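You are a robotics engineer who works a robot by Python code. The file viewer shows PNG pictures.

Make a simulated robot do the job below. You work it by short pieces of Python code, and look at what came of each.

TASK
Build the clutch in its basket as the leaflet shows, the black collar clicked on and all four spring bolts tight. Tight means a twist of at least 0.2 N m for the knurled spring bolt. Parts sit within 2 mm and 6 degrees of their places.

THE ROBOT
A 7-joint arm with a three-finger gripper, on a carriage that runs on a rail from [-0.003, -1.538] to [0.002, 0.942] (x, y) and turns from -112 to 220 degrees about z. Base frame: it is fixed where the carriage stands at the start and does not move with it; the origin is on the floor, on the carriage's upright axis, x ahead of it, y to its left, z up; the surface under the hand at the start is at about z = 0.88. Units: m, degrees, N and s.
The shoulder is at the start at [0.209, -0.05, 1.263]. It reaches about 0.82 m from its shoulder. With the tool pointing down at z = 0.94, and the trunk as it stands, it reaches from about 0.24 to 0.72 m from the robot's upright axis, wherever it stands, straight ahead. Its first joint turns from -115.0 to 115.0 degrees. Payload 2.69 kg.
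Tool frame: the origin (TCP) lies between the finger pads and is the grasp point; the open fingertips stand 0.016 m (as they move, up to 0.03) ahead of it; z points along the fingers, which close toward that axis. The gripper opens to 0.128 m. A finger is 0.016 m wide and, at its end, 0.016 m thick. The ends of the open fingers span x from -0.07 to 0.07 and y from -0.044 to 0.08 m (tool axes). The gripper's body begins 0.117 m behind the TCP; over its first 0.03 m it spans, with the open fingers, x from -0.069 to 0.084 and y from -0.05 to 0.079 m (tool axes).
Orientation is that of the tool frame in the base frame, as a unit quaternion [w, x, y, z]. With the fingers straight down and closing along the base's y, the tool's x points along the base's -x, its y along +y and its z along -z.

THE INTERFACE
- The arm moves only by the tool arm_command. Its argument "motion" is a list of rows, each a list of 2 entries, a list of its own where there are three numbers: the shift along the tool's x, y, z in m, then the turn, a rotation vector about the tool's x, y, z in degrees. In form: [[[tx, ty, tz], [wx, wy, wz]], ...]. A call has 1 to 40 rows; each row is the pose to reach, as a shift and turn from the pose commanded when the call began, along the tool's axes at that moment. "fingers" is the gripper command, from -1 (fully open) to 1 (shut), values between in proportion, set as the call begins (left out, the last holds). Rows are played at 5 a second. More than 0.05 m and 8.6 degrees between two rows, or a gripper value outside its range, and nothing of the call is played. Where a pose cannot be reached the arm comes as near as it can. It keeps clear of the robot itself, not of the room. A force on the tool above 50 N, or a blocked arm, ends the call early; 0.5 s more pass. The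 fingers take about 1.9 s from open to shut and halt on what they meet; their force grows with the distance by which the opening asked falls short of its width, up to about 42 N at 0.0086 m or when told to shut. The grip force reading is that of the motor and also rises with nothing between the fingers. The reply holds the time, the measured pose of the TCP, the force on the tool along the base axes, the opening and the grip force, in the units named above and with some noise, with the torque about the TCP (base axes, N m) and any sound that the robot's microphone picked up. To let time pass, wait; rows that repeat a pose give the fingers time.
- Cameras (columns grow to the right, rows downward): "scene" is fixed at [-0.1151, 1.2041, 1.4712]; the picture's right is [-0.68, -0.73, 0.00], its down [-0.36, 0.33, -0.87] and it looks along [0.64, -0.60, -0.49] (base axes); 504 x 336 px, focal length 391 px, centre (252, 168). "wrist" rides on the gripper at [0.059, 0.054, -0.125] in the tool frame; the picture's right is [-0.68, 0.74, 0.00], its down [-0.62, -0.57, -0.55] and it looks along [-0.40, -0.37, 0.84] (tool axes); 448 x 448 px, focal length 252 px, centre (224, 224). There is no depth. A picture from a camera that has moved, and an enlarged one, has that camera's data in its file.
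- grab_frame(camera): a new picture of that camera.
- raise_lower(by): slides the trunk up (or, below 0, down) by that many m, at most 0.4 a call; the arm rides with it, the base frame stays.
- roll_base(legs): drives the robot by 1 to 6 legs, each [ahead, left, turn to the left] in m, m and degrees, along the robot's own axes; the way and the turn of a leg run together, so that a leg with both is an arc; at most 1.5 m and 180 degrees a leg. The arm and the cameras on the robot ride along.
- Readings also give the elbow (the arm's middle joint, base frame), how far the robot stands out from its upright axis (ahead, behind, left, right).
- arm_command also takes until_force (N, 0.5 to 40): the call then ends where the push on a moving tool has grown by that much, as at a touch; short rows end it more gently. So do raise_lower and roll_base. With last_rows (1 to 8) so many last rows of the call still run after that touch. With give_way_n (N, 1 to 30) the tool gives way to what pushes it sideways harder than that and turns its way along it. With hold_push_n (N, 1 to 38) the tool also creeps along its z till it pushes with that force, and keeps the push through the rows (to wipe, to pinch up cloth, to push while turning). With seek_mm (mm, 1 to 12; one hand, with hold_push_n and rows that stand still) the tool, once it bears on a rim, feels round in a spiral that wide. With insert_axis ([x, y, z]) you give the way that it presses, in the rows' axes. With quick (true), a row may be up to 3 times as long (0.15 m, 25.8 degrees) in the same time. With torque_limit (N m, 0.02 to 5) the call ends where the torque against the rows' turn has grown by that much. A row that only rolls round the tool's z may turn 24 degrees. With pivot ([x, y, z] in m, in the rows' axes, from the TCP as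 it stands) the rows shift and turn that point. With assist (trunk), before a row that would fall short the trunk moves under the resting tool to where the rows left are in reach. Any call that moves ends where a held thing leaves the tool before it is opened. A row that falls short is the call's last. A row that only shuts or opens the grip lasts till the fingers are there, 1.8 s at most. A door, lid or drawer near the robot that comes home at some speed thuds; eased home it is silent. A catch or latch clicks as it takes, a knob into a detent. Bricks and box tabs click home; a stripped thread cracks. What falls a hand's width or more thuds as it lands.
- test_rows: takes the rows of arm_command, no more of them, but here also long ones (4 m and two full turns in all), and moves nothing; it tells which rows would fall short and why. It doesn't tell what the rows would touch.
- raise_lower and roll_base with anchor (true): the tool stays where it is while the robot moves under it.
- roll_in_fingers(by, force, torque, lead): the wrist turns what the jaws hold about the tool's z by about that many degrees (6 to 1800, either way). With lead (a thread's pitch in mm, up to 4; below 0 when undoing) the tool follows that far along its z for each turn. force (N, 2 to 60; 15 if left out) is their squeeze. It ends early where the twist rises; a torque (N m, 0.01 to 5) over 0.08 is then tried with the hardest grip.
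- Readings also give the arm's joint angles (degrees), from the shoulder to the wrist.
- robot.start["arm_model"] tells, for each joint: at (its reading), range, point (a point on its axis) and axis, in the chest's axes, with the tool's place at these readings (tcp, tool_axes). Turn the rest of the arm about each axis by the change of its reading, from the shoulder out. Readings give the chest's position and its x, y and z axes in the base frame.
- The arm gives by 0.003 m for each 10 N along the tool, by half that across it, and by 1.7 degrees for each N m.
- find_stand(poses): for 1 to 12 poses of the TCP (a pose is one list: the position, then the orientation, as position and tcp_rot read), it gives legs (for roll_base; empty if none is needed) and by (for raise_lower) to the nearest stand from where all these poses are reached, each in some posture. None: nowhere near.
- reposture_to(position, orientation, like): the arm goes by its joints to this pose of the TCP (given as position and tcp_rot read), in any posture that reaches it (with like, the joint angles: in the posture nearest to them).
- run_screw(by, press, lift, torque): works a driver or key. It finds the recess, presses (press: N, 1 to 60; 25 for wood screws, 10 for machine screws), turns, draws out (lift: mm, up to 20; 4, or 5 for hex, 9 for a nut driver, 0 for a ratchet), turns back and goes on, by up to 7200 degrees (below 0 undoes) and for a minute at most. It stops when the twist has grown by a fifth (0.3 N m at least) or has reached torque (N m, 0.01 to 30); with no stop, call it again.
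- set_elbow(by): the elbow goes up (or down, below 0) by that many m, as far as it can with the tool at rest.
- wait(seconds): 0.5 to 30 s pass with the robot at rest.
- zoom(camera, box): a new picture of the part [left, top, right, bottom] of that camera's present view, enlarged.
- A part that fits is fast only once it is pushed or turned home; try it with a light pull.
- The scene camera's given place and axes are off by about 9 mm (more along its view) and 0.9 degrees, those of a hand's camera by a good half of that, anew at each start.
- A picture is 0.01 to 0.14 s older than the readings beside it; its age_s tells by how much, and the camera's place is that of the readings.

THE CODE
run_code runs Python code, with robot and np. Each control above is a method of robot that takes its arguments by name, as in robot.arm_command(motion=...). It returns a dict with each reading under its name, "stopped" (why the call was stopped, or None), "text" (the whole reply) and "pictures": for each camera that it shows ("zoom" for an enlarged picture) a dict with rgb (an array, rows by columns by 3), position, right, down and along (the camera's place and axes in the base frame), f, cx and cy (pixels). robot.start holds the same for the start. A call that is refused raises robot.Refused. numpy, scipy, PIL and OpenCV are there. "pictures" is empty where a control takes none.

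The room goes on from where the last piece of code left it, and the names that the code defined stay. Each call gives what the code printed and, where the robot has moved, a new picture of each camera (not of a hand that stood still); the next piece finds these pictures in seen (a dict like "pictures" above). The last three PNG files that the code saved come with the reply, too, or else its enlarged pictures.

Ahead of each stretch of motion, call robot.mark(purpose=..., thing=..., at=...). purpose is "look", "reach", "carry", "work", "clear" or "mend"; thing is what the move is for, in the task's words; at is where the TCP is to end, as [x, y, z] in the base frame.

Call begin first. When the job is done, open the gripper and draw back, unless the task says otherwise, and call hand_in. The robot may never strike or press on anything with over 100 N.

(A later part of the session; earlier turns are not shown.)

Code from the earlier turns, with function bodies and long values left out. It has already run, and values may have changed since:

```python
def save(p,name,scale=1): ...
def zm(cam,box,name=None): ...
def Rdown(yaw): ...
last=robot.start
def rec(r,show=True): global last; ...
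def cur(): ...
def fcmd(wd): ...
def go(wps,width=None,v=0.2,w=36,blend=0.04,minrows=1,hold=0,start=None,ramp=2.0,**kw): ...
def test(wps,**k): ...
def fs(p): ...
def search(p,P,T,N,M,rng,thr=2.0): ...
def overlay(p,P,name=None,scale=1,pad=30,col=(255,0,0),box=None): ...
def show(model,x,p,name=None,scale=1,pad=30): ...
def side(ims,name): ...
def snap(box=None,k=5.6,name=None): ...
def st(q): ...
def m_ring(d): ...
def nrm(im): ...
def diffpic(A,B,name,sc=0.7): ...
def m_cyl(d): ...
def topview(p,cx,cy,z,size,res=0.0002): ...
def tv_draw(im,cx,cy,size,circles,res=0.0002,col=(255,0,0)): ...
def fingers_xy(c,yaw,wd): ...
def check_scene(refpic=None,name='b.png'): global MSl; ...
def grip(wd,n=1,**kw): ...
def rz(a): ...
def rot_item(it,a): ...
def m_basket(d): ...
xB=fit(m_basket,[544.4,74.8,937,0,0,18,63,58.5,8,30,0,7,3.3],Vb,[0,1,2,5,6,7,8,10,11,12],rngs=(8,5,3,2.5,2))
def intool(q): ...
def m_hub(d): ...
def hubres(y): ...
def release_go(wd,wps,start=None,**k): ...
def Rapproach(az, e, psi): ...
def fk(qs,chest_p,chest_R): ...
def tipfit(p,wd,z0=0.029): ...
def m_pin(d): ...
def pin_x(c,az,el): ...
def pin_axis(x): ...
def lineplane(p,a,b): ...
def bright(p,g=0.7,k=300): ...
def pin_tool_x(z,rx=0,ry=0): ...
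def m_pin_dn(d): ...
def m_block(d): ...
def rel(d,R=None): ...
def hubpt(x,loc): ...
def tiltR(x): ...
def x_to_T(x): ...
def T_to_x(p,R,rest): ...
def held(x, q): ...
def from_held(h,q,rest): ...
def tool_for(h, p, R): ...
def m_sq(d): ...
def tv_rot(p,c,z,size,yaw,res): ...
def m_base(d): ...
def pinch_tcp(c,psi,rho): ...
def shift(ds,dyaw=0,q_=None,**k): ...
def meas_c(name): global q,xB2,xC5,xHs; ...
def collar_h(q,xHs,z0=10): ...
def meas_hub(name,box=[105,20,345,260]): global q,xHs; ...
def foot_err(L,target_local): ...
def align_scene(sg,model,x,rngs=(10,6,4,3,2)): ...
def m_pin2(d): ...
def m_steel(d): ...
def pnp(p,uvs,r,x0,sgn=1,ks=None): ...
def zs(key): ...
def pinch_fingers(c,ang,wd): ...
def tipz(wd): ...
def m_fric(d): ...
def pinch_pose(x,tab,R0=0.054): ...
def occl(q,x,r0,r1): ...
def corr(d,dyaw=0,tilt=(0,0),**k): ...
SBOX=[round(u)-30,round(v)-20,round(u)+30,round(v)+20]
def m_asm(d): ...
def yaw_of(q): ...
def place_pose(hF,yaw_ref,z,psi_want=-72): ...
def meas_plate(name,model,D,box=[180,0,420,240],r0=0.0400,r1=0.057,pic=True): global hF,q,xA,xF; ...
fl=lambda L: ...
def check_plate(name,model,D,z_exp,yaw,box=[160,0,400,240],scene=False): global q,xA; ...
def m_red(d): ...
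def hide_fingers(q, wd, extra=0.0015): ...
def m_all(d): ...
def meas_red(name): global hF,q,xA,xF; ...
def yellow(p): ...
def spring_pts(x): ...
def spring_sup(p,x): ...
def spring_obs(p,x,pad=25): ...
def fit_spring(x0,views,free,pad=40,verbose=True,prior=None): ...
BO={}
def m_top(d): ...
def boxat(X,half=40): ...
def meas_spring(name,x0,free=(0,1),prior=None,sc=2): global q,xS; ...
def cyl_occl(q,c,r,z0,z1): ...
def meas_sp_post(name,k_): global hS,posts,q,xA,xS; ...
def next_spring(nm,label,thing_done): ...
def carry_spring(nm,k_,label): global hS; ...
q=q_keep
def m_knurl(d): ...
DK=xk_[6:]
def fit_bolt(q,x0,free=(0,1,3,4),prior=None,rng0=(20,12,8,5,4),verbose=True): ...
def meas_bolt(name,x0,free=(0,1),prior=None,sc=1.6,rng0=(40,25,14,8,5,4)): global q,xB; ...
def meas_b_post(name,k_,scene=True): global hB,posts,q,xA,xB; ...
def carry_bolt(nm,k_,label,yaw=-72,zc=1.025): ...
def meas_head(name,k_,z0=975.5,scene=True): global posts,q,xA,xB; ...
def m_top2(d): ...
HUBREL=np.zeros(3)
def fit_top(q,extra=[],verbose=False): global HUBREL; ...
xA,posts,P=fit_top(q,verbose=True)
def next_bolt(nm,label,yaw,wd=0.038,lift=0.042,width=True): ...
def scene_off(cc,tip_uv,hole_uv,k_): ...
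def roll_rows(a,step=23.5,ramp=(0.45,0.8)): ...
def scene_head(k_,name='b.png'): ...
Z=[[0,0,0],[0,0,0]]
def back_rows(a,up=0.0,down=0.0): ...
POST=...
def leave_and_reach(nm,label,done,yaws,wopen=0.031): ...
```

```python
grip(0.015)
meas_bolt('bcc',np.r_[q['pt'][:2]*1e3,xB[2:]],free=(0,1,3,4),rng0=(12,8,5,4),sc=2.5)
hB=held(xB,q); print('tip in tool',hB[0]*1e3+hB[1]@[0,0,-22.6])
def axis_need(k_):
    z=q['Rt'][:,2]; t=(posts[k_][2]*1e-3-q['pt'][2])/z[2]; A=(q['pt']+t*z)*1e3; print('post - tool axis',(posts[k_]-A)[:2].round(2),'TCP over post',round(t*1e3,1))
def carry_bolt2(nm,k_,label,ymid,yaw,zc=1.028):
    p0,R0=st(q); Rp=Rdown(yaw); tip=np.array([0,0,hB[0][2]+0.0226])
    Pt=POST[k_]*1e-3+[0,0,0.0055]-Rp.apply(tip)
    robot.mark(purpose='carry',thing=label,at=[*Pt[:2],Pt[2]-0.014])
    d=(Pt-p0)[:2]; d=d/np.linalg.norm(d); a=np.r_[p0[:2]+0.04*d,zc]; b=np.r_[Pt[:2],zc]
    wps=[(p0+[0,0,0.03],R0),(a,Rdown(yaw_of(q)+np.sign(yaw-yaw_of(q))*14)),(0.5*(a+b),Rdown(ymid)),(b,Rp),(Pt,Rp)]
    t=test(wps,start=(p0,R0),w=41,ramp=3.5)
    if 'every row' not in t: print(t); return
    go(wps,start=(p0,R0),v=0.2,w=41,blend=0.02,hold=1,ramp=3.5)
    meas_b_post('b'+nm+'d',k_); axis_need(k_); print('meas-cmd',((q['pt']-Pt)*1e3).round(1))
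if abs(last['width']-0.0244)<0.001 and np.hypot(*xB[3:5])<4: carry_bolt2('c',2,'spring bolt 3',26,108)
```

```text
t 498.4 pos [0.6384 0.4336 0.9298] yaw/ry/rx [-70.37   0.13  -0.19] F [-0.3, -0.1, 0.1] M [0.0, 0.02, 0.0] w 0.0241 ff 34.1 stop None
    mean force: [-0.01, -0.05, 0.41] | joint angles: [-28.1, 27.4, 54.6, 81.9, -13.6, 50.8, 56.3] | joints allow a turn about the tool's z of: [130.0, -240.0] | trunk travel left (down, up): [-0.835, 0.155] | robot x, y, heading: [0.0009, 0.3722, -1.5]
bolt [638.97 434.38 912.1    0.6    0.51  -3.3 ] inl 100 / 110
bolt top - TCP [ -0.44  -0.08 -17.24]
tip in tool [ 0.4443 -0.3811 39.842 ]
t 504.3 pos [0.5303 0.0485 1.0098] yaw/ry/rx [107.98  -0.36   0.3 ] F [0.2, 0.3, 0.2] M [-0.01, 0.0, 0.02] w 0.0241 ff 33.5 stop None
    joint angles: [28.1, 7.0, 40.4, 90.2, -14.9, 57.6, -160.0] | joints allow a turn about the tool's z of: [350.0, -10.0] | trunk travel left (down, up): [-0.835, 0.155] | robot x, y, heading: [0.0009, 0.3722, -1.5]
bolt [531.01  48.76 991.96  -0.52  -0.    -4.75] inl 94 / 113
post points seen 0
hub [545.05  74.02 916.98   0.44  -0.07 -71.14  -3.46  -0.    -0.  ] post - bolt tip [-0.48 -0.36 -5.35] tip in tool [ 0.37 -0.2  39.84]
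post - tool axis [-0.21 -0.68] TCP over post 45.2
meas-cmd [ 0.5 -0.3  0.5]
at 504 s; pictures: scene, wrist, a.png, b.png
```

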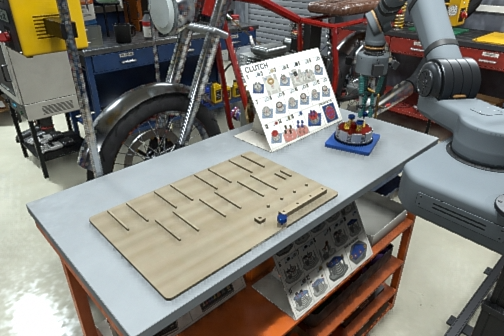

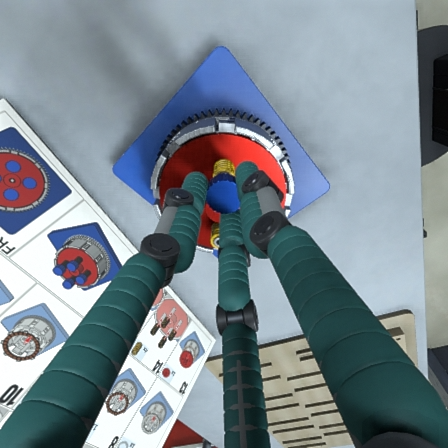

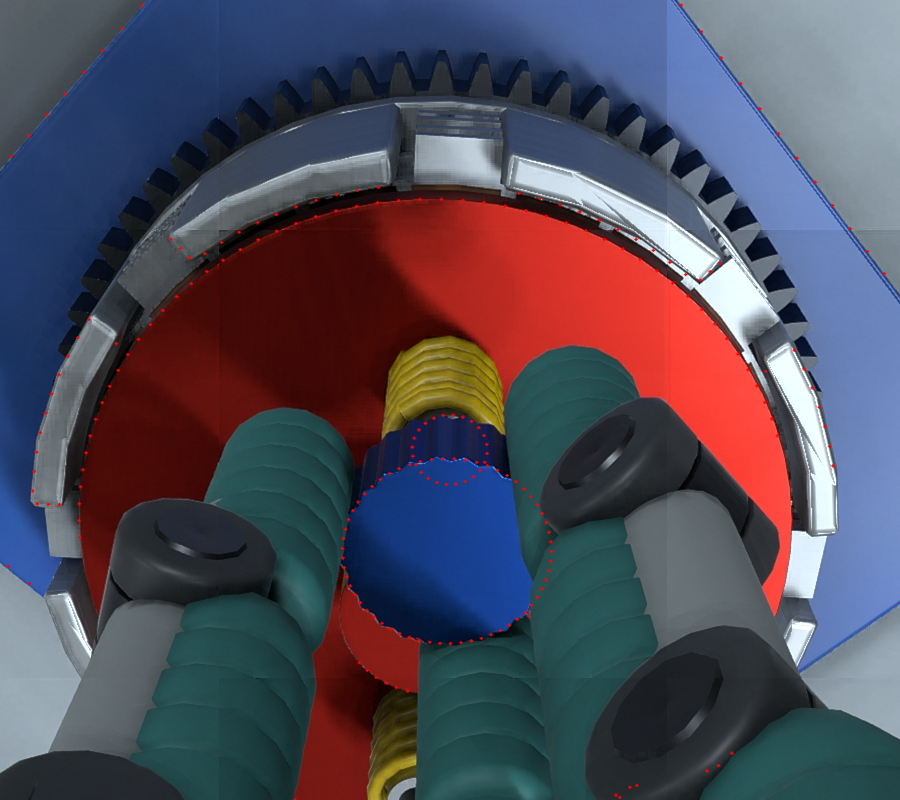

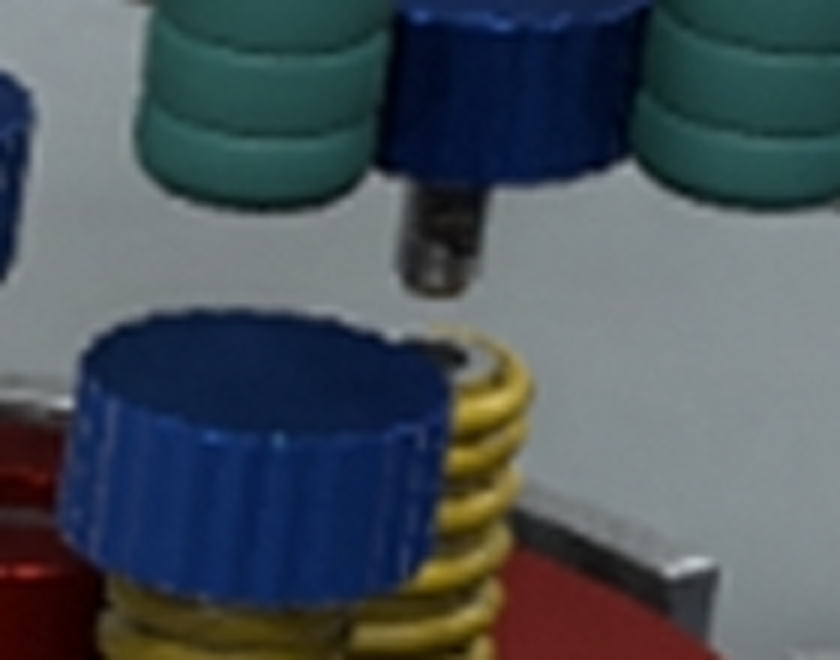

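```python
shift([(0.3,-0.3,-1.5),(0.3,-0.3,-17)],v=0.014,blend=0.0005,hold=1,until_force=5)
meas_b_post('bce',2); axis_need(2)
```

```text
t 506.6 pos [0.531  0.0476 0.9935] yaw/ry/rx [108.23  -0.43   0.4 ] F [-1.1, 1.4, 1.1] M [0.04, 0.02, 0.03] w 0.0241 ff 33.9 stop stopped in row 9: the force on the tool changed by as much as was asked; the commanded pose now lies on the row's line, as far along as the tool got
    joint angles: [28.2, 7.0, 42.4, 90.4, -13.8, 55.1, -160.2] | joints allow a turn about the tool's z of: [350.0, -10.0] | trunk travel left (down, up): [-0.834, 0.156] | robot x, y, heading: [0.0009, 0.3722, -1.5] | stopped in row 9: the force on the tool changed by as much as was asked; the commanded pose now lies on the row's line, as far along as the tool got
bolt [531.73  47.65 976.17  -0.01   0.05  -4.43] inl 101 / 113
post points seen 0
hub [544.94  73.7  915.63   0.61  -0.01 -71.25  -3.46  -0.    -0.  ] post - bolt tip [-1.3   0.13  9.03] tip in tool [ 0.21 -0.21 39.84]
post - tool axis [-0.97  0.07] TCP over post 30.8
at 507 s; pictures: scene, wrist, a.png, b.png
```

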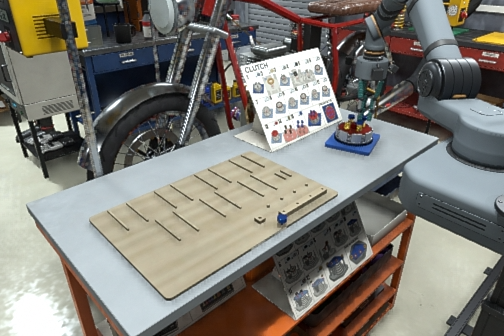

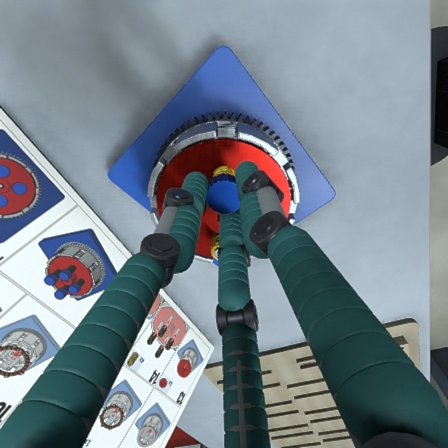

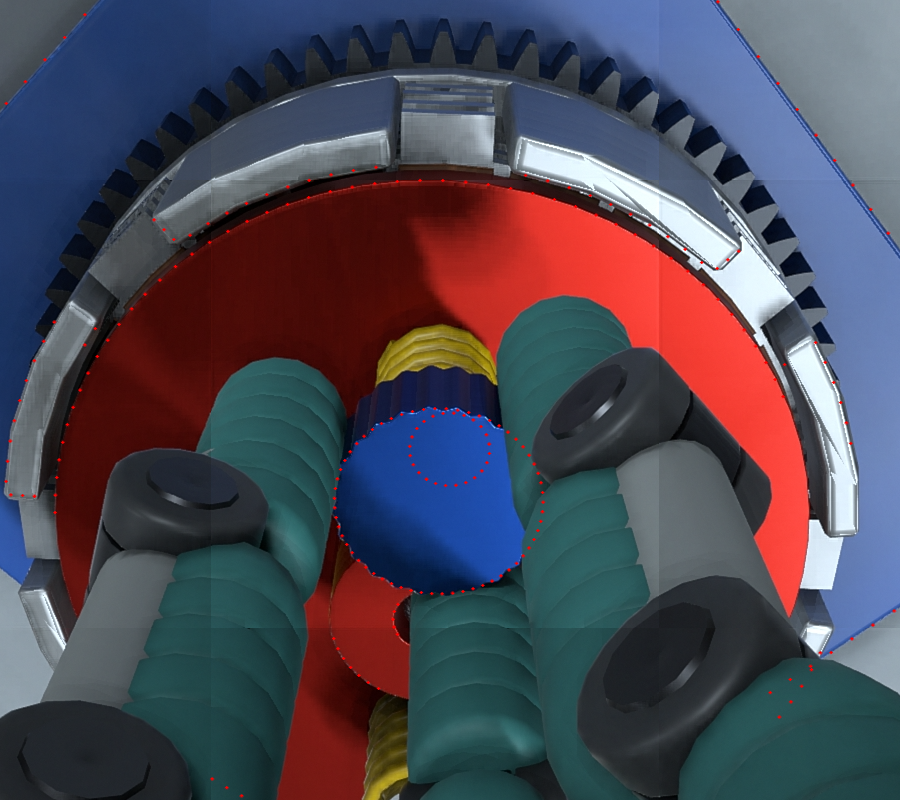

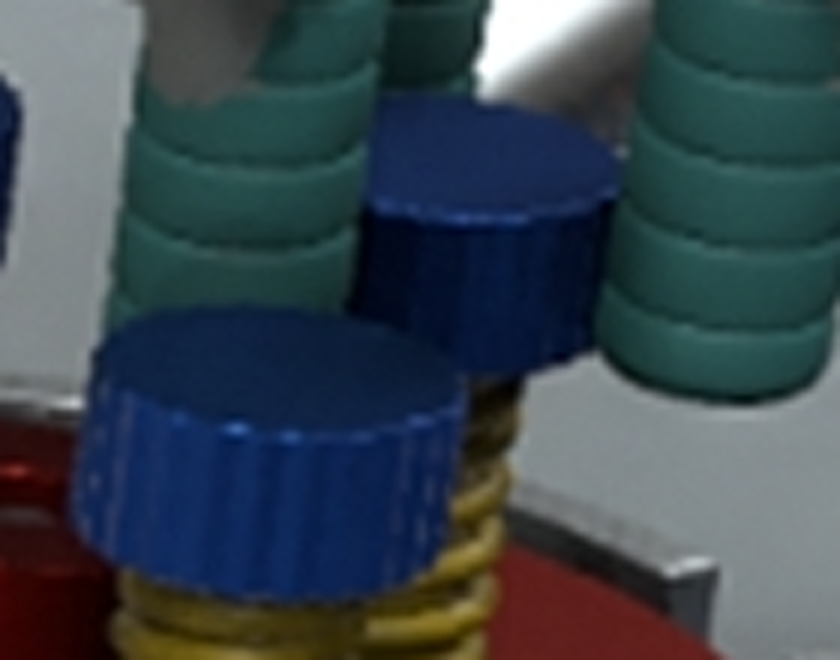

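```python
robot.mark(purpose='work',thing='spring bolt 3',at=(q['pt']+[0,0,-0.003]).tolist())
HUBREL[0]=-1.5
ang=np.cumsum([10,17,15]+[8]*8+[14,20,23,23,23,23,20,15,9]); print(ang)
r=rec(robot.arm_command(motion=[[[0,0,0],[0,0,float(a)]] for a in ang],hold_push_n=4,torque_limit=0.16))
meas_head('bcf',2,z0=977)
```

```text
[ 10  27  42  50  58  66  74  82  90  98 106 120 140 163 186 209 232 252 267 276]
t 511.2 pos [0.5309 0.0474 0.9935] yaw/ry/rx [-167.94   -0.07    0.47] F [-1.1, 1.8, 4.1] M [0.06, 0.06, 0.04] w 0.0241 ff 33.8 stop None
    joint angles: [-2.8, 47.7, 49.9, 74.5, -17.4, 65.6, 103.5] | joints allow a turn about the tool's z of: [70.0, -290.0] | trunk travel left (down, up): [-0.834, 0.156] | robot x, y, heading: [0.0009, 0.3722, -1.5]
post points seen 40
bolt [530.99  47.46 976.45  -0.1   -0.78   4.61] inl 105 / 115
hub [544.81  73.72 916.26   0.27   0.12 -71.58  -0.99  -0.    -0.  ] head top - post top [-0.36 -0.09 13.05] head top - TCP [  0.14   0.47 -16.68]
at 511 s; pictures: scene, wrist, a.png, b.png
```

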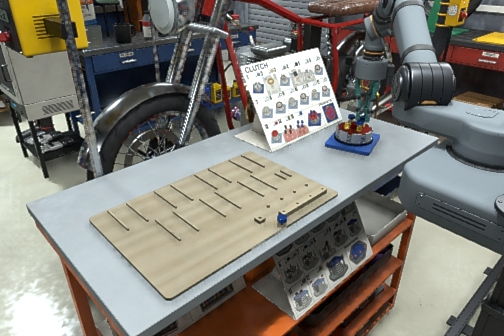

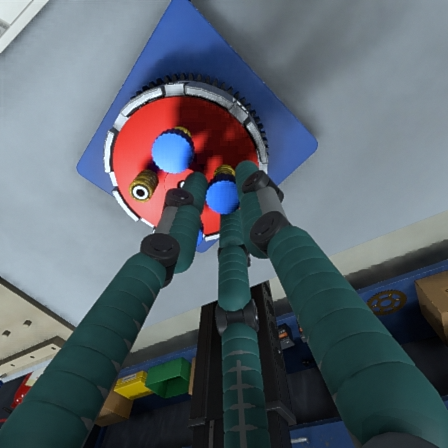

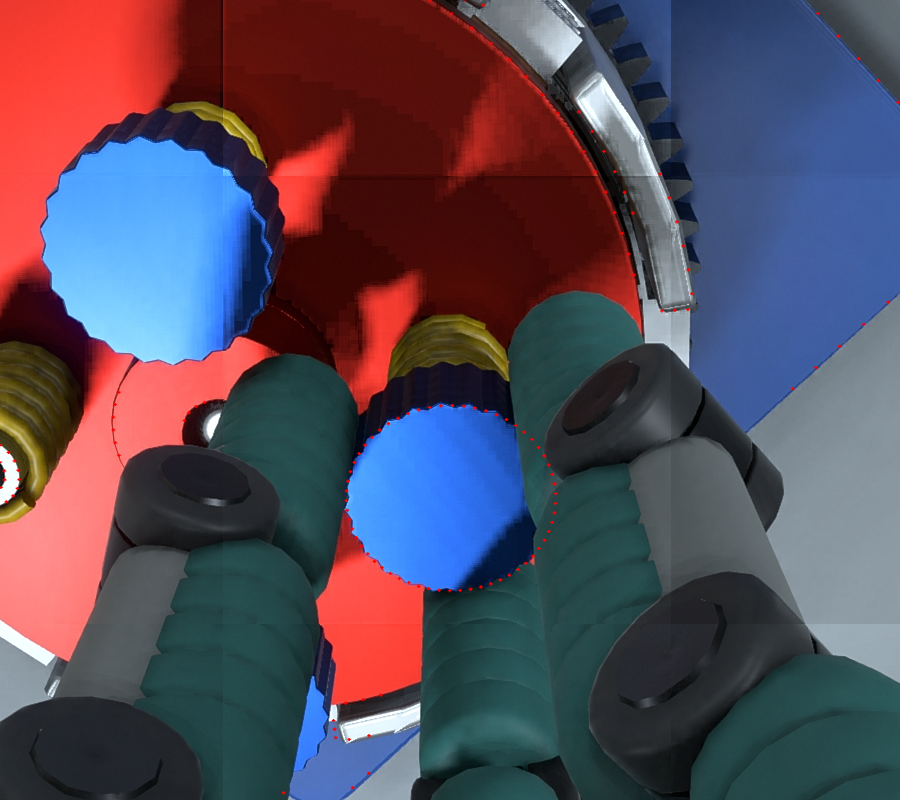

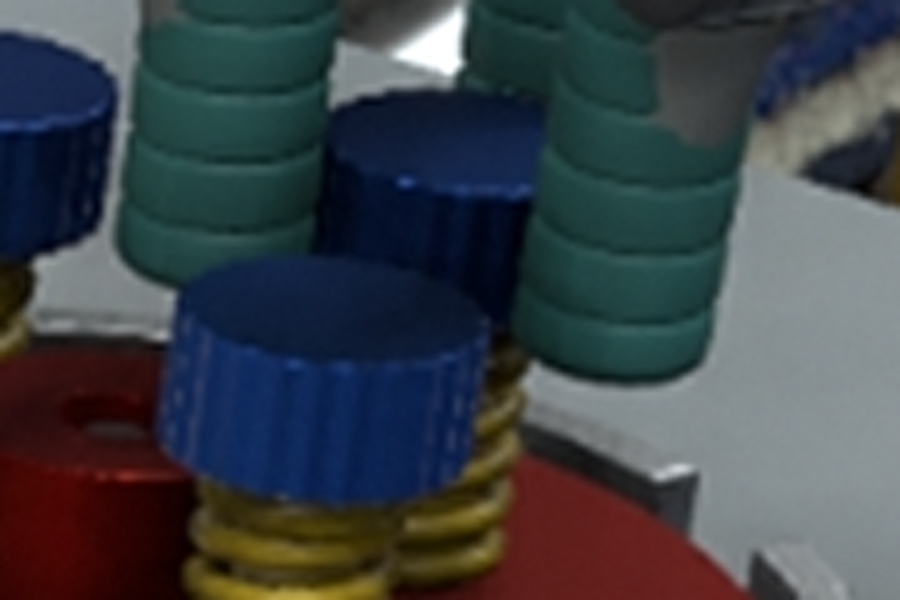

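```python
def neighbour(k_,q_=None):
    q_=q_ or q; q_['vis']=hide_fingers(q_,q_['r']['width'],0.001)
    x=fit_bolt(q_,np.r_[posts[k_][:2],posts[k_][2]+11.2,0,0,0,DK],(0,1,2,3,4),prior={3:(0,1),4:(0,1)},rng0=(20,12,6,4),verbose=False); del q_['vis']
    print('bolt on post',k_,'top - post',(x[:3]-posts[k_]).round(2),'knurl - hub',round((x[5]-xA[5]-xA[6])%15,2)); return x
neighbour(3); print('before',(-0.53+71.05+3.46)%15)
def rewind(a,up=0.0145,down=0.011,wd=0.030,lat=(0,0)):
    l=q['Rt'].T@np.array([lat[0],lat[1],0])*1e-3
    rows=[Z,[[0,0,-up],[0,0,0]]]+[[[0,0,-up],r_[1]] for r_ in roll_rows(-a)]+[[[l[0],l[1],-up+0.35*down],[0,0,-a]],[[l[0],l[1],-up+down],[0,0,-a]]]
    return rec(robot.arm_command(motion=rows,fingers=fcmd(wd)))
rewind(278)
meas_head('bcg',2,z0=976.5)
```

```text
bolt on post 3 top - post [-0.24  0.27 10.05] knurl - hub 13.71
before 13.97999999999999
t 515.5 pos [0.5296 0.0477 0.9952] yaw/ry/rx [110.04  -0.17   0.44] F [-0.8, 0.0, 0.6] M [0.01, -0.02, -0.02] w 0.0306 ff 0.1 stop None
    joint angles: [33.0, 0.1, 41.9, 90.6, -14.1, 55.5, -159.9] | joints allow a turn about the tool's z of: [350.0, -10.0] | trunk travel left (down, up): [-0.834, 0.156] | robot x, y, heading: [0.0009, 0.3722, -1.5]
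post points seen 0
bolt [530.46  46.71 975.86  -0.27  -0.3    4.04] inl 165 / 207
hub [543.88  72.81 915.34   0.39   0.05 -71.3   -0.99  -0.    -0.  ] head top - post top [-0.03  0.24 13.45] head top - TCP [  0.37  -1.2  -19.42]
at 515 s; pictures: scene, wrist, a.png, b.png
```

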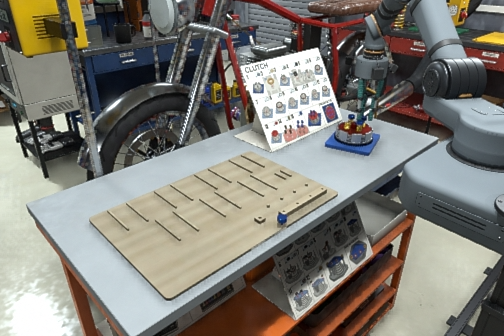

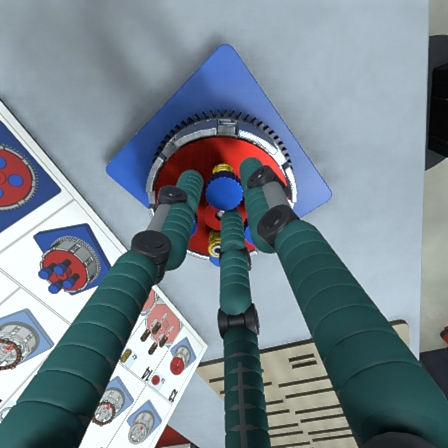

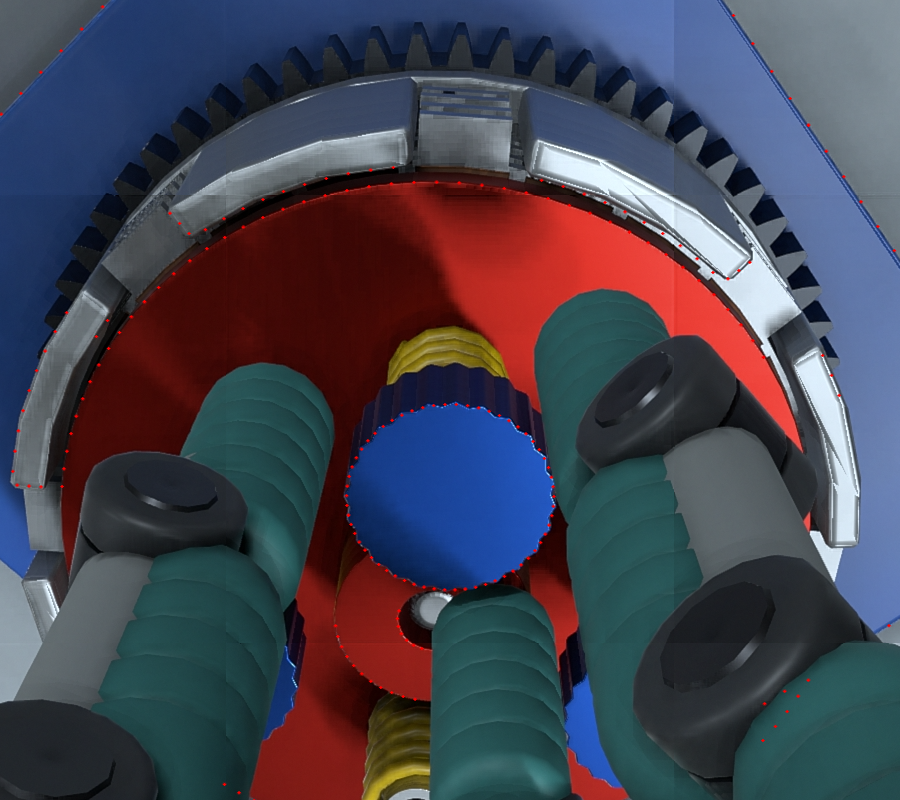

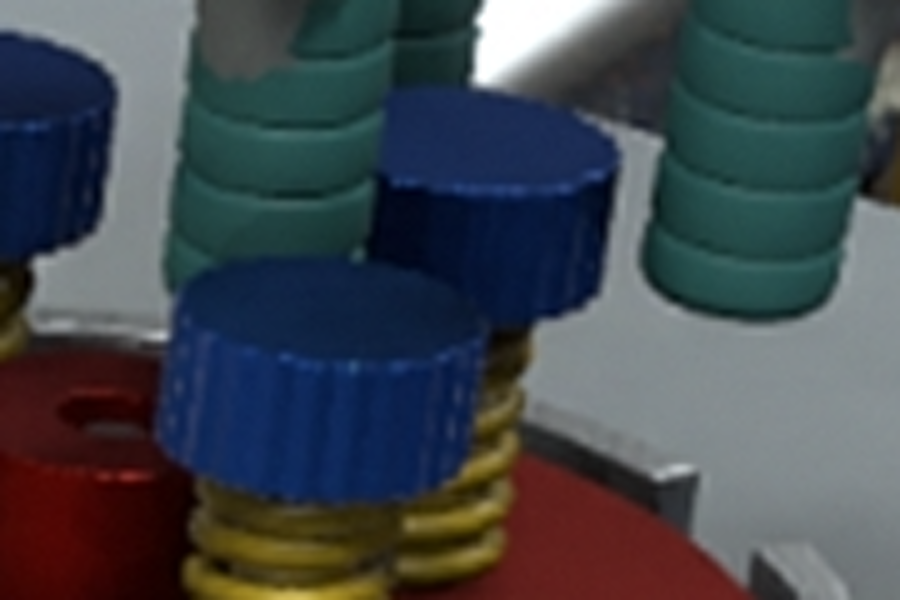

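```python
r=rec(robot.arm_command(motion=[Z]+roll_rows(278),fingers=fcmd(0.017),hold_push_n=3,torque_limit=0.18))
if r['stopped'] is None:
    q=snap([184,150,264,230]); rewind(278,up=0.0135,down=0.0115)
meas_head('bch',2,z0=975.5)
```

```text
t 519.9 pos [0.5302 0.0477 0.995 ] yaw/ry/rx [-167.94   -0.57    0.06] F [-0.9, -1.7, 2.1] M [-0.2, 0.16, 0.0] w 0.0249 ff 32.5 stop None
    joint angles: [-0.3, 44.6, 47.9, 78.3, -16.4, 62.7, 104.9] | joints allow a turn about the tool's z of: [70.0, -290.0] | trunk travel left (down, up): [-0.834, 0.156] | robot x, y, heading: [0.0009, 0.3722, -1.5]
t 524.1 pos [0.5289 0.0498 0.9956] yaw/ry/rx [110.36  -0.29   0.22] F [-0.6, -0.2, 0.3] M [0.01, 0.03, 0.03] w 0.0296 ff 0.1 stop None
    joint angles: [36.1, -4.1, 41.8, 91.0, -14.2, 55.0, -158.6] | joints allow a turn about the tool's z of: [350.0, -10.0] | trunk travel left (down, up): [-0.834, 0.156] | robot x, y, heading: [0.0009, 0.3722, -1.5]
post points seen 6
bolt [530.05  48.3  976.27  -0.14  -0.28   7.82] inl 151 / 190
hub [543.79  74.17 916.73   0.39  -0.03 -71.2   -2.13  -0.01   0.03] head top - post top [ 0.15  0.2  12.48] head top - TCP [  0.67  -0.88 -19.96]
at 524 s; pictures: scene, wrist, a.png, b.png
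```

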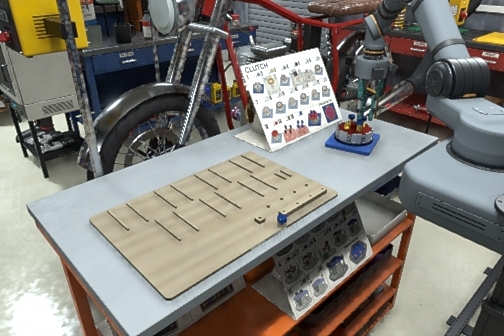

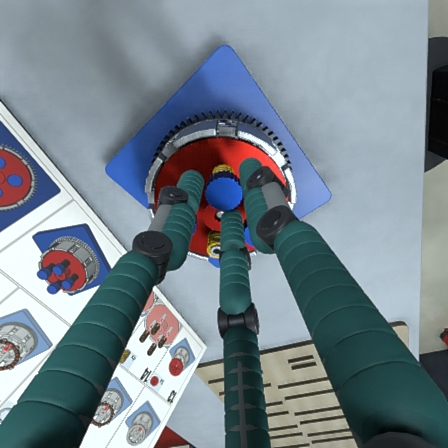

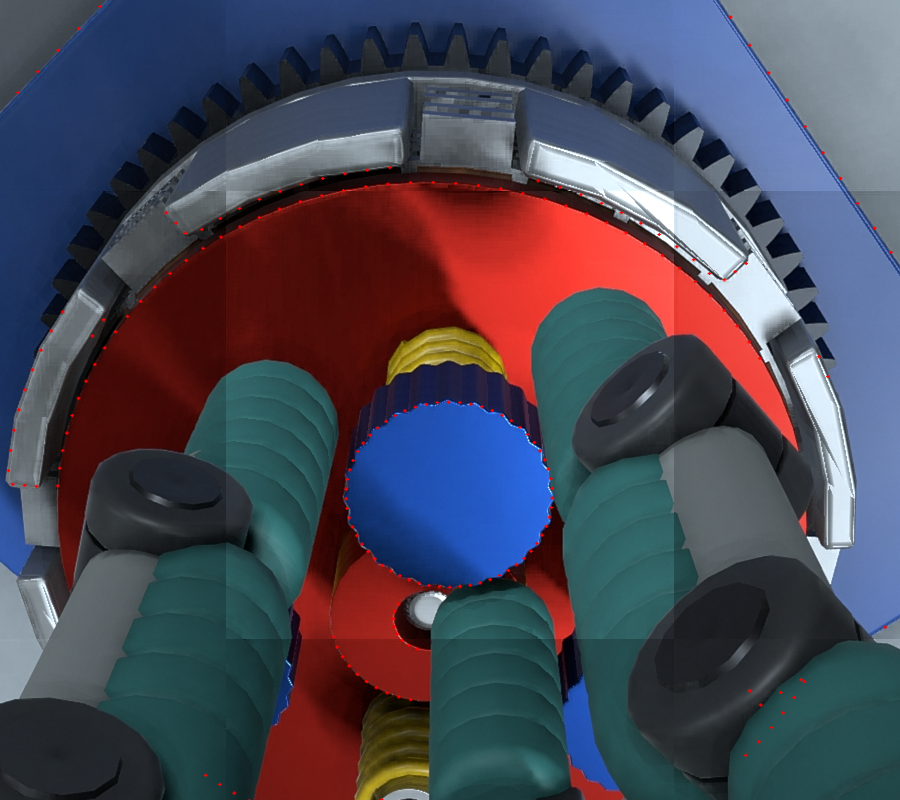

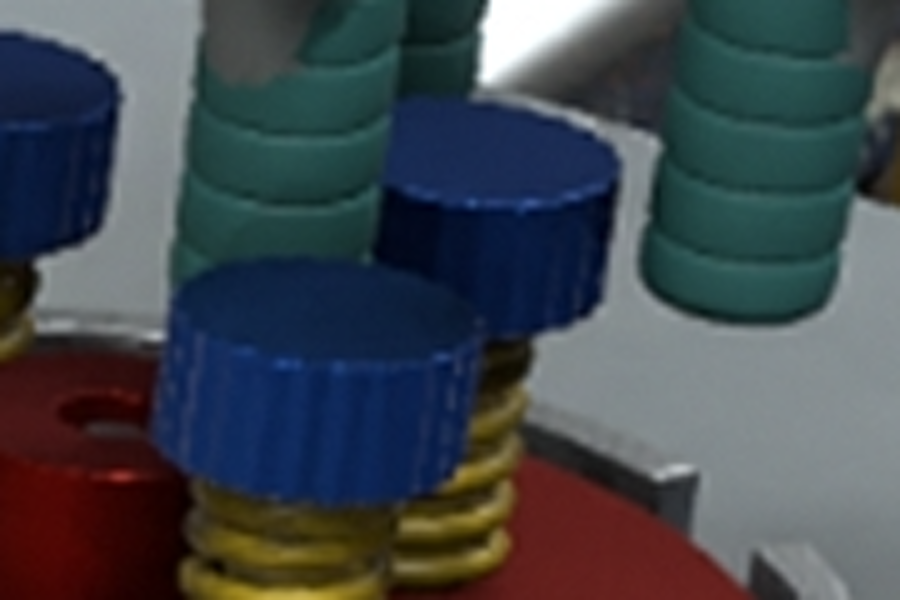

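```python
r=rec(robot.arm_command(motion=[Z]+roll_rows(278),fingers=fcmd(0.017),hold_push_n=3,torque_limit=0.18))
if r['stopped'] is None:
    meas_head('bci',2,z0=975); neighbour(3); rewind(280,up=0.0135,down=0.0125,lat=(0.4,-0.5))
meas_head('bcj',2,z0=975)
```

```text
t 528.3 pos [0.53   0.0479 0.9948] yaw/ry/rx [-167.83   -0.1     0.13] F [-0.3, 0.0, 3.0] M [-0.05, -0.06, 0.02] w 0.0246 ff 29.7 stop None
    joint angles: [2.2, 41.4, 47.3, 79.7, -16.4, 62.1, 105.7] | joints allow a turn about the tool's z of: [70.0, -290.0] | trunk travel left (down, up): [-0.834, 0.156] | robot x, y, heading: [0.0009, 0.3722, -1.5]
post points seen 40
bolt [530.01  48.44 974.99  -0.07  -0.57   0.97] inl 113 / 117
hub [544.56  74.25 916.59   0.29   0.16 -71.82  -2.65   0.02   0.01] head top - post top [-0.29 -0.08 11.25] head top - TCP [  0.17   0.41 -20.04]
bolt on post 3 top - post [-0.15  0.2  10.11] knurl - hub 13.81
t 532.6 pos [0.5292 0.0474 0.9949] yaw/ry/rx [112.27  -0.22   0.54] F [-0.3, 0.7, -0.6] M [-0.04, -0.03, 0.01] w 0.0297 ff 0.1 stop None
    joint angles: [38.5, -7.1, 41.9, 90.8, -13.8, 55.1, -160.4] | joints allow a turn about the tool's z of: [350.0, -10.0] | trunk travel left (down, up): [-0.834, 0.156] | robot x, y, heading: [0.0009, 0.3722, -1.5]
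post points seen 16
bolt [530.03  47.38 974.48  -0.34  -0.44   0.61] inl 153 / 191
hub [544.26  72.94 915.82   0.42  -0.05 -71.28  -2.98  -0.02   0.03] head top - post top [ 0.1   0.3  11.63] head top - TCP [  0.85  -0.21 -20.33]
at 533 s; pictures: scene, wrist, a.png, b.png
```

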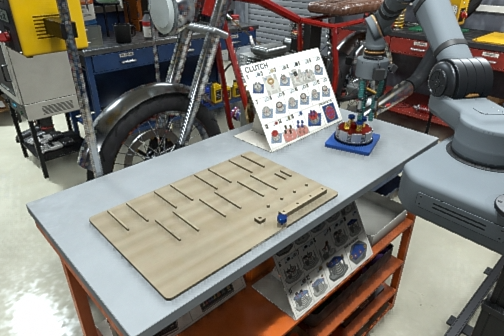

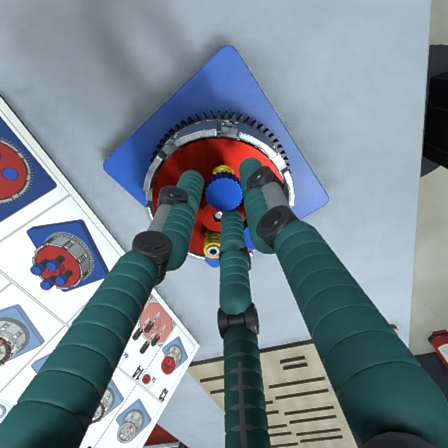

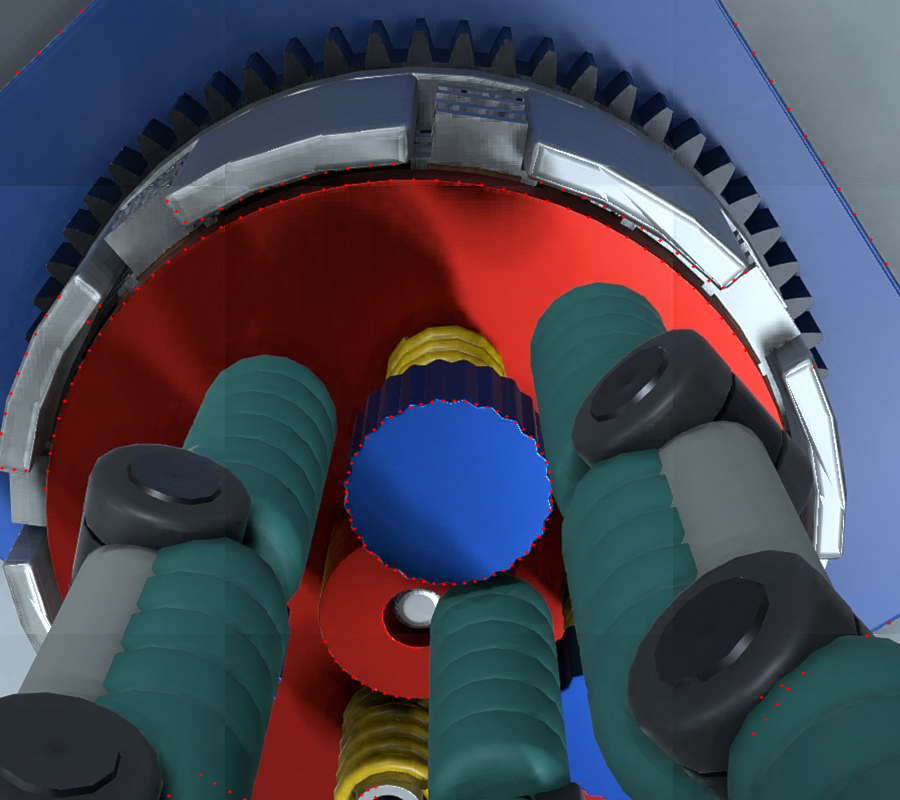

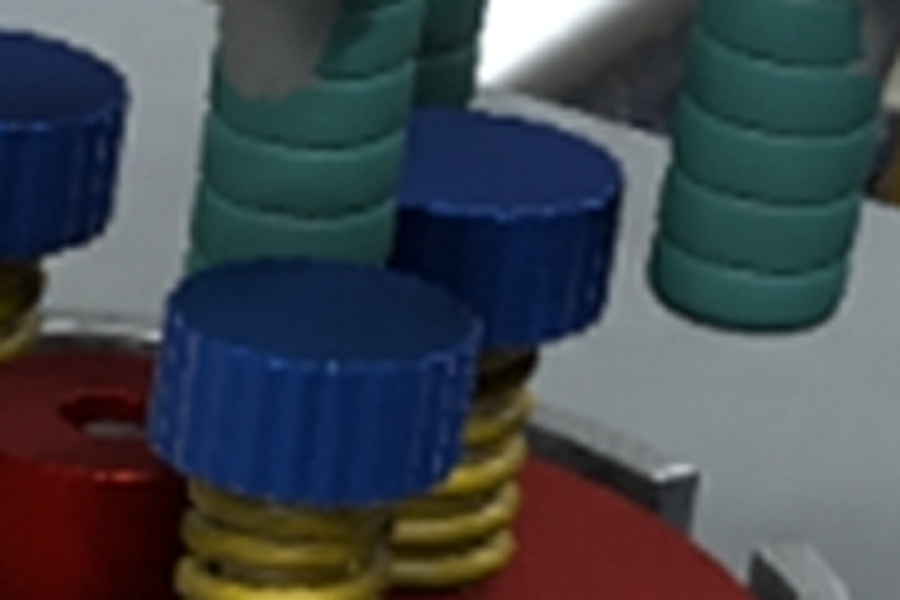

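```python
def last_stroke(fast,slow_n,step=3.0):
    rows=roll_rows(fast); rows=rows+[[[0,0,0],[0,0,fast+step*(i+1)]] for i in range(min(slow_n,39-len(rows)))]
    print('rows',len(rows),'to',rows[-1][1][2])
    return rec(robot.arm_command(motion=[Z]+rows,fingers=fcmd(0.014),torque_limit=0.3))
r=last_stroke(198,28)
meas_head('bck',2,z0=974.5)
```

```text
rows 38 to 282.0
t 539.4 pos [0.5298 0.0487 0.9953] yaw/ry/rx [-119.49   -0.4     0.23] F [-0.3, -0.6, 0.0] M [-0.01, -0.02, 0.0] w 0.0242 ff 41.1 stop stopped in row 23: the torque grew by the amount asked; the commanded pose is now the measured one
    joint angles: [9.3, 32.3, 44.9, 84.6, -15.2, 58.8, 60.3] | joints allow a turn about the tool's z of: [120.0, -240.0] | trunk travel left (down, up): [-0.834, 0.156] | robot x, y, heading: [0.0009, 0.3722, -1.5] | stopped in row 23: the torque grew by the amount asked; the commanded pose is now the measured one
post points seen 40
bolt [530.34  48.88 974.7    0.41   0.36   9.54] inl 106 / 117
hub [544.59  75.01 916.77   0.11   0.26 -71.22  -2.84   0.14  -0.16] head top - post top [-0.14 -0.27 10.67] head top - TCP [  0.18   0.39 -20.23]
at 539 s; pictures: scene, wrist, a.png, b.png
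```

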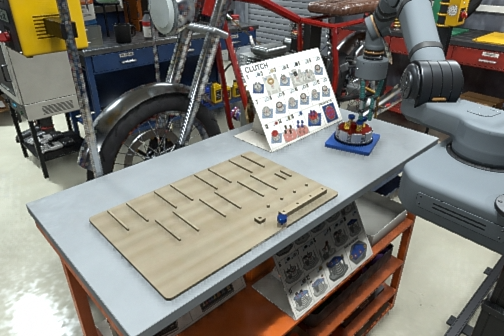

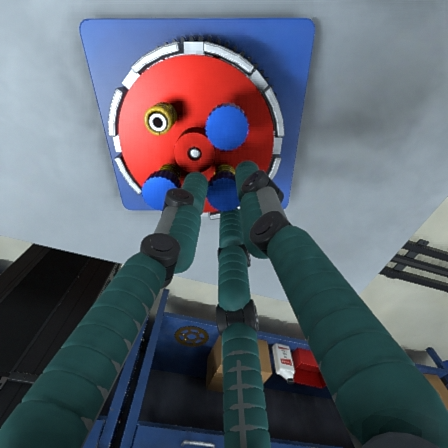

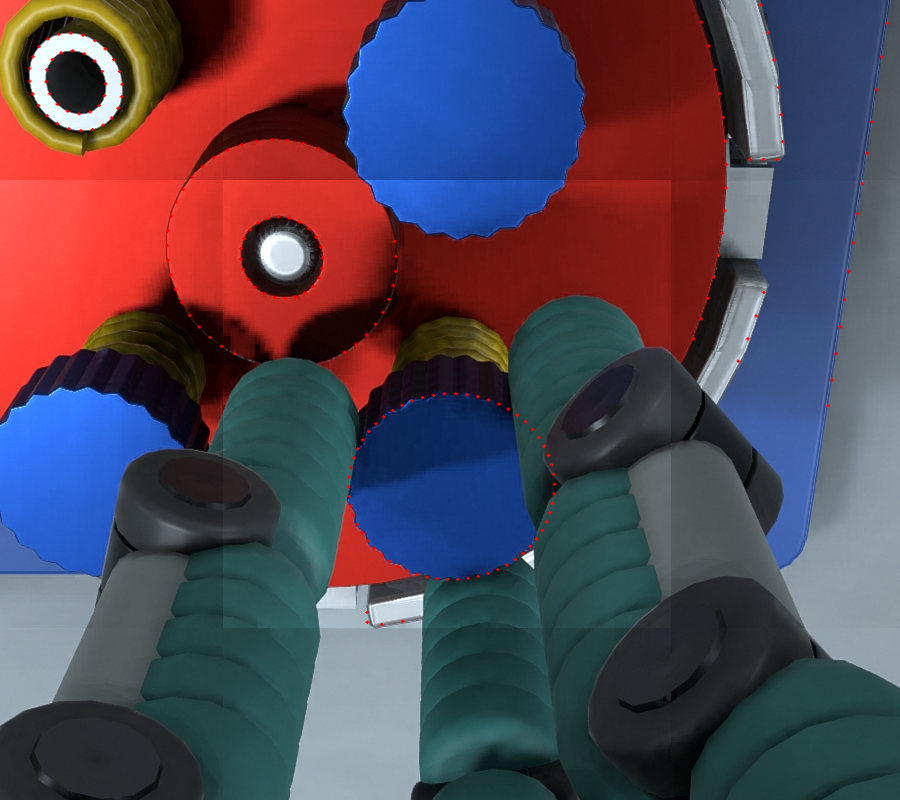

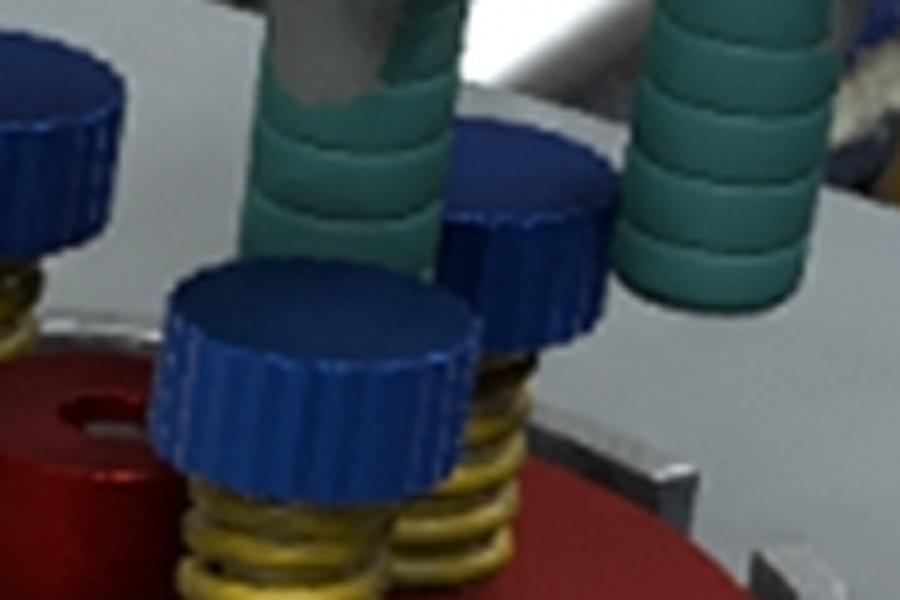

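```python
def lean(a=3.0): 
    n=int(round(a/0.5)); return rec(robot.arm_command(motion=[[[0,0,0],[0,0,0.5*(i+1)]] for i in range(n)]+[[[0,0,0],[0,0,a]]]*2,torque_limit=0.45))
r=lean()
meas_head('bcl',2,z0=974.5,scene=False); neighbour(3); neighbour(1)
```

```text
t 541.4 pos [0.5295 0.0488 0.9952] yaw/ry/rx [-121.85   -0.46    0.12] F [-0.3, 0.1, 3.3] M [0.01, -0.02, 0.25] w 0.0242 ff 41.3 stop None
    mean force: [-0.22, -0.31, 2.53] | joint angles: [9.0, 32.8, 45.0, 84.6, -15.2, 58.7, 62.5] | joints allow a turn about the tool's z of: [120.0, -250.0] | trunk travel left (down, up): [-0.834, 0.156] | robot x, y, heading: [0.0009, 0.3722, -1.5]
post points seen 40
bolt [530.08  48.86 975.55   0.45   0.39   7.22] inl 101 / 116
hub [544.46  74.92 917.43   0.15   0.22 -71.18  -3.11   0.14  -0.15] head top - post top [-0.15 -0.22 10.89] head top - TCP [  0.29   0.37 -20.06]
bolt on post 3 top - post [-0.26 -0.23 10.2 ] knurl - hub 13.75
bolt on post 1 top - post [-0.98  0.19 10.91] knurl - hub 10.67
at 541 s; pictures: scene, wrist, a.png
```

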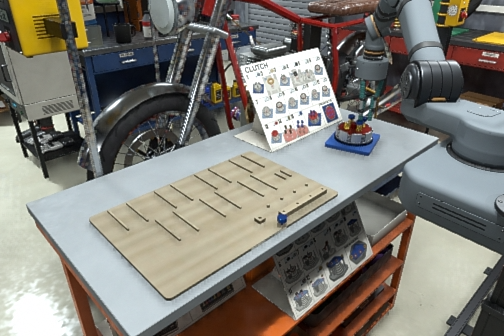

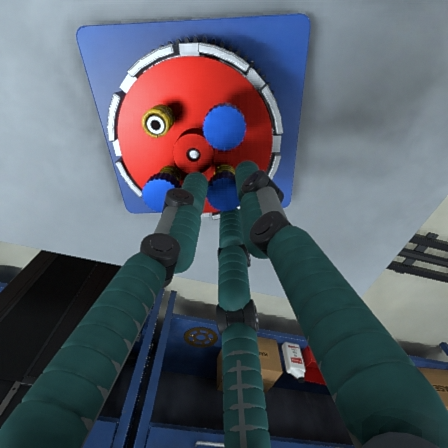

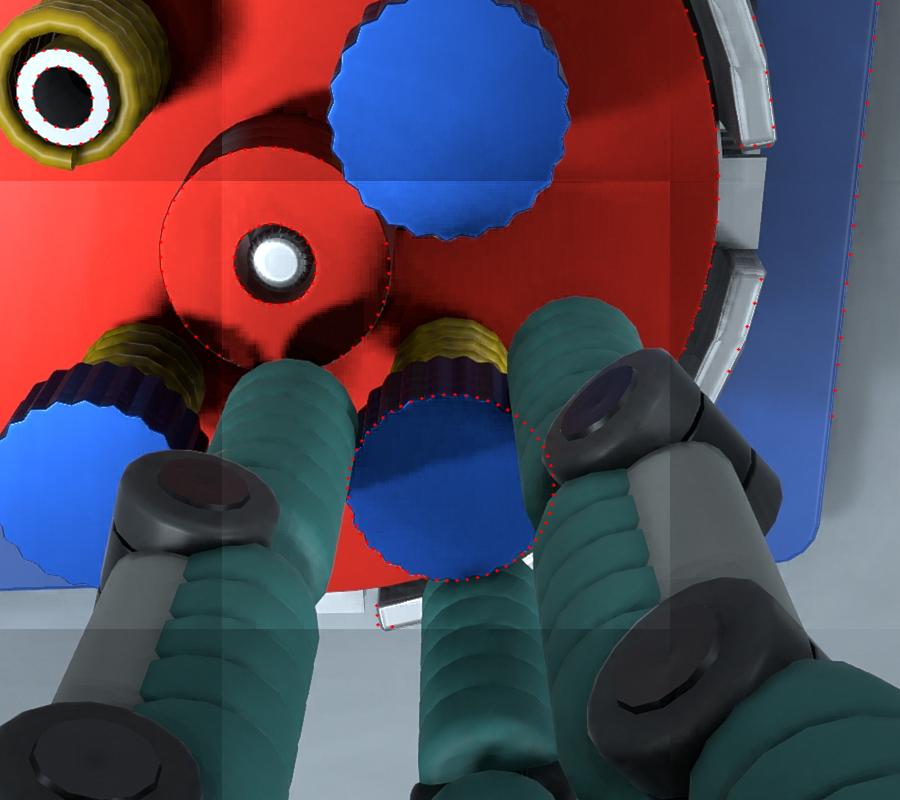

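```python
r=rec(robot.arm_command(motion=[[[0,0,0],[0,0,0.67*(i+1)]] for i in range(6)]+[[[0,0,0],[0,0,4.02]]]*2,torque_limit=0.25))
meas_head('bcm',2,z0=974.5,scene=False); print([np.array(robot.grab_frame(camera='wrist').get('moment') or [0]) ])
```

```text
t 543.5 pos [0.5296 0.0488 0.9952] yaw/ry/rx [-125.74   -0.31    0.16] F [-1.6, 1.3, 1.9] M [0.01, 0.02, 0.26] w 0.0242 ff 40.9 stop None
    mean force: [-1.44, 0.32, 2.8] | joint angles: [8.6, 33.3, 45.2, 84.1, -15.4, 59.1, 66.3] | joints allow a turn about the tool's z of: [110.0, -250.0] | trunk travel left (down, up): [-0.834, 0.156] | robot x, y, heading: [0.0009, 0.3722, -1.5]
post points seen 40
bolt [530.64  48.82 974.82   0.49   0.47   3.27] inl 111 / 118
hub [545.31  74.92 916.71   0.18  -0.09 -71.11  -3.31   0.11  -0.12] head top - post top [-0.14 -0.31 10.98] head top - TCP [  0.15   0.41 -20.39]
[array([0])]
at 544 s; pictures: scene, wrist, a.png
```

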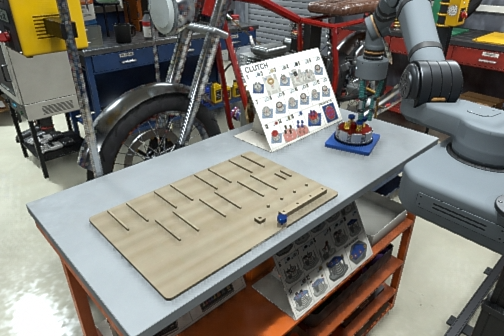

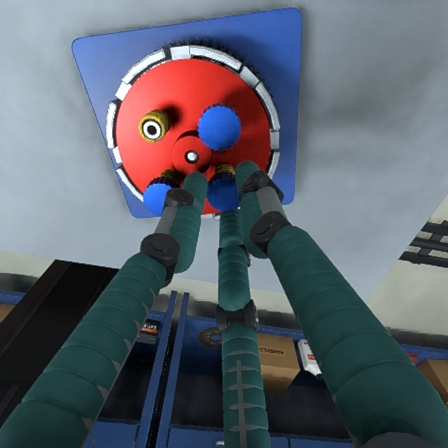

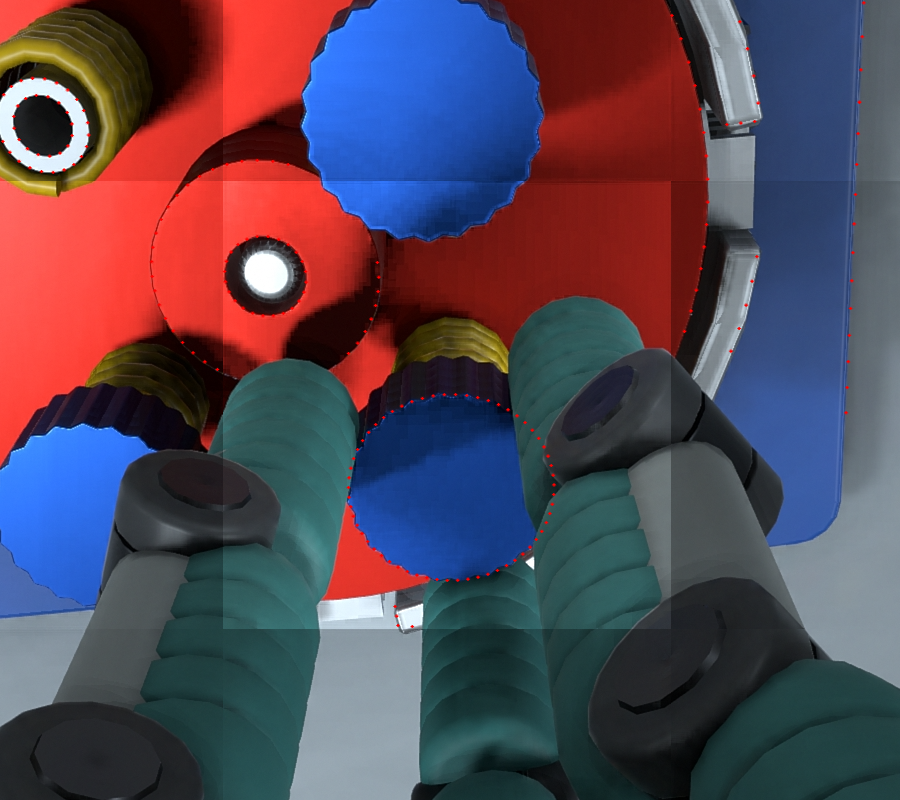

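```python
r=rec(robot.arm_command(motion=[[[0,0,0],[0,0,2.0*(i+1)]] for i in range(15)]+[[[0,0,0],[0,0,30.0]]]*2,torque_limit=0.17))
meas_head('bcn',2,z0=974.5,scene=False)
```

```text
t 546.5 pos [0.5299 0.0485 0.9952] yaw/ry/rx [-136.2    -0.38    0.28] F [0.2, -0.1, 0.1] M [-0.03, -0.01, 0.01] w 0.0248 ff 42.0 stop stopped in row 7: the torque grew by the amount asked; the commanded pose is now the measured one
    joint angles: [7.4, 34.7, 45.6, 83.1, -15.7, 59.9, 76.2] | joints allow a turn about the tool's z of: [100.0, -260.0] | trunk travel left (down, up): [-0.834, 0.156] | robot x, y, heading: [0.0009, 0.3722, -1.5] | stopped in row 7: the torque grew by the amount asked; the commanded pose is now the measured one
post points seen 40
bolt [530.42  49.02 974.3    0.01   0.31  -4.5 ] inl 106 / 121
hub [544.67  75.18 916.44   0.24   0.05 -71.35  -2.08   0.06  -0.08] head top - post top [-0.29 -0.13 10.71] head top - TCP [  0.19   0.49 -20.38]
at 546 s; pictures: scene, wrist, a.png
```

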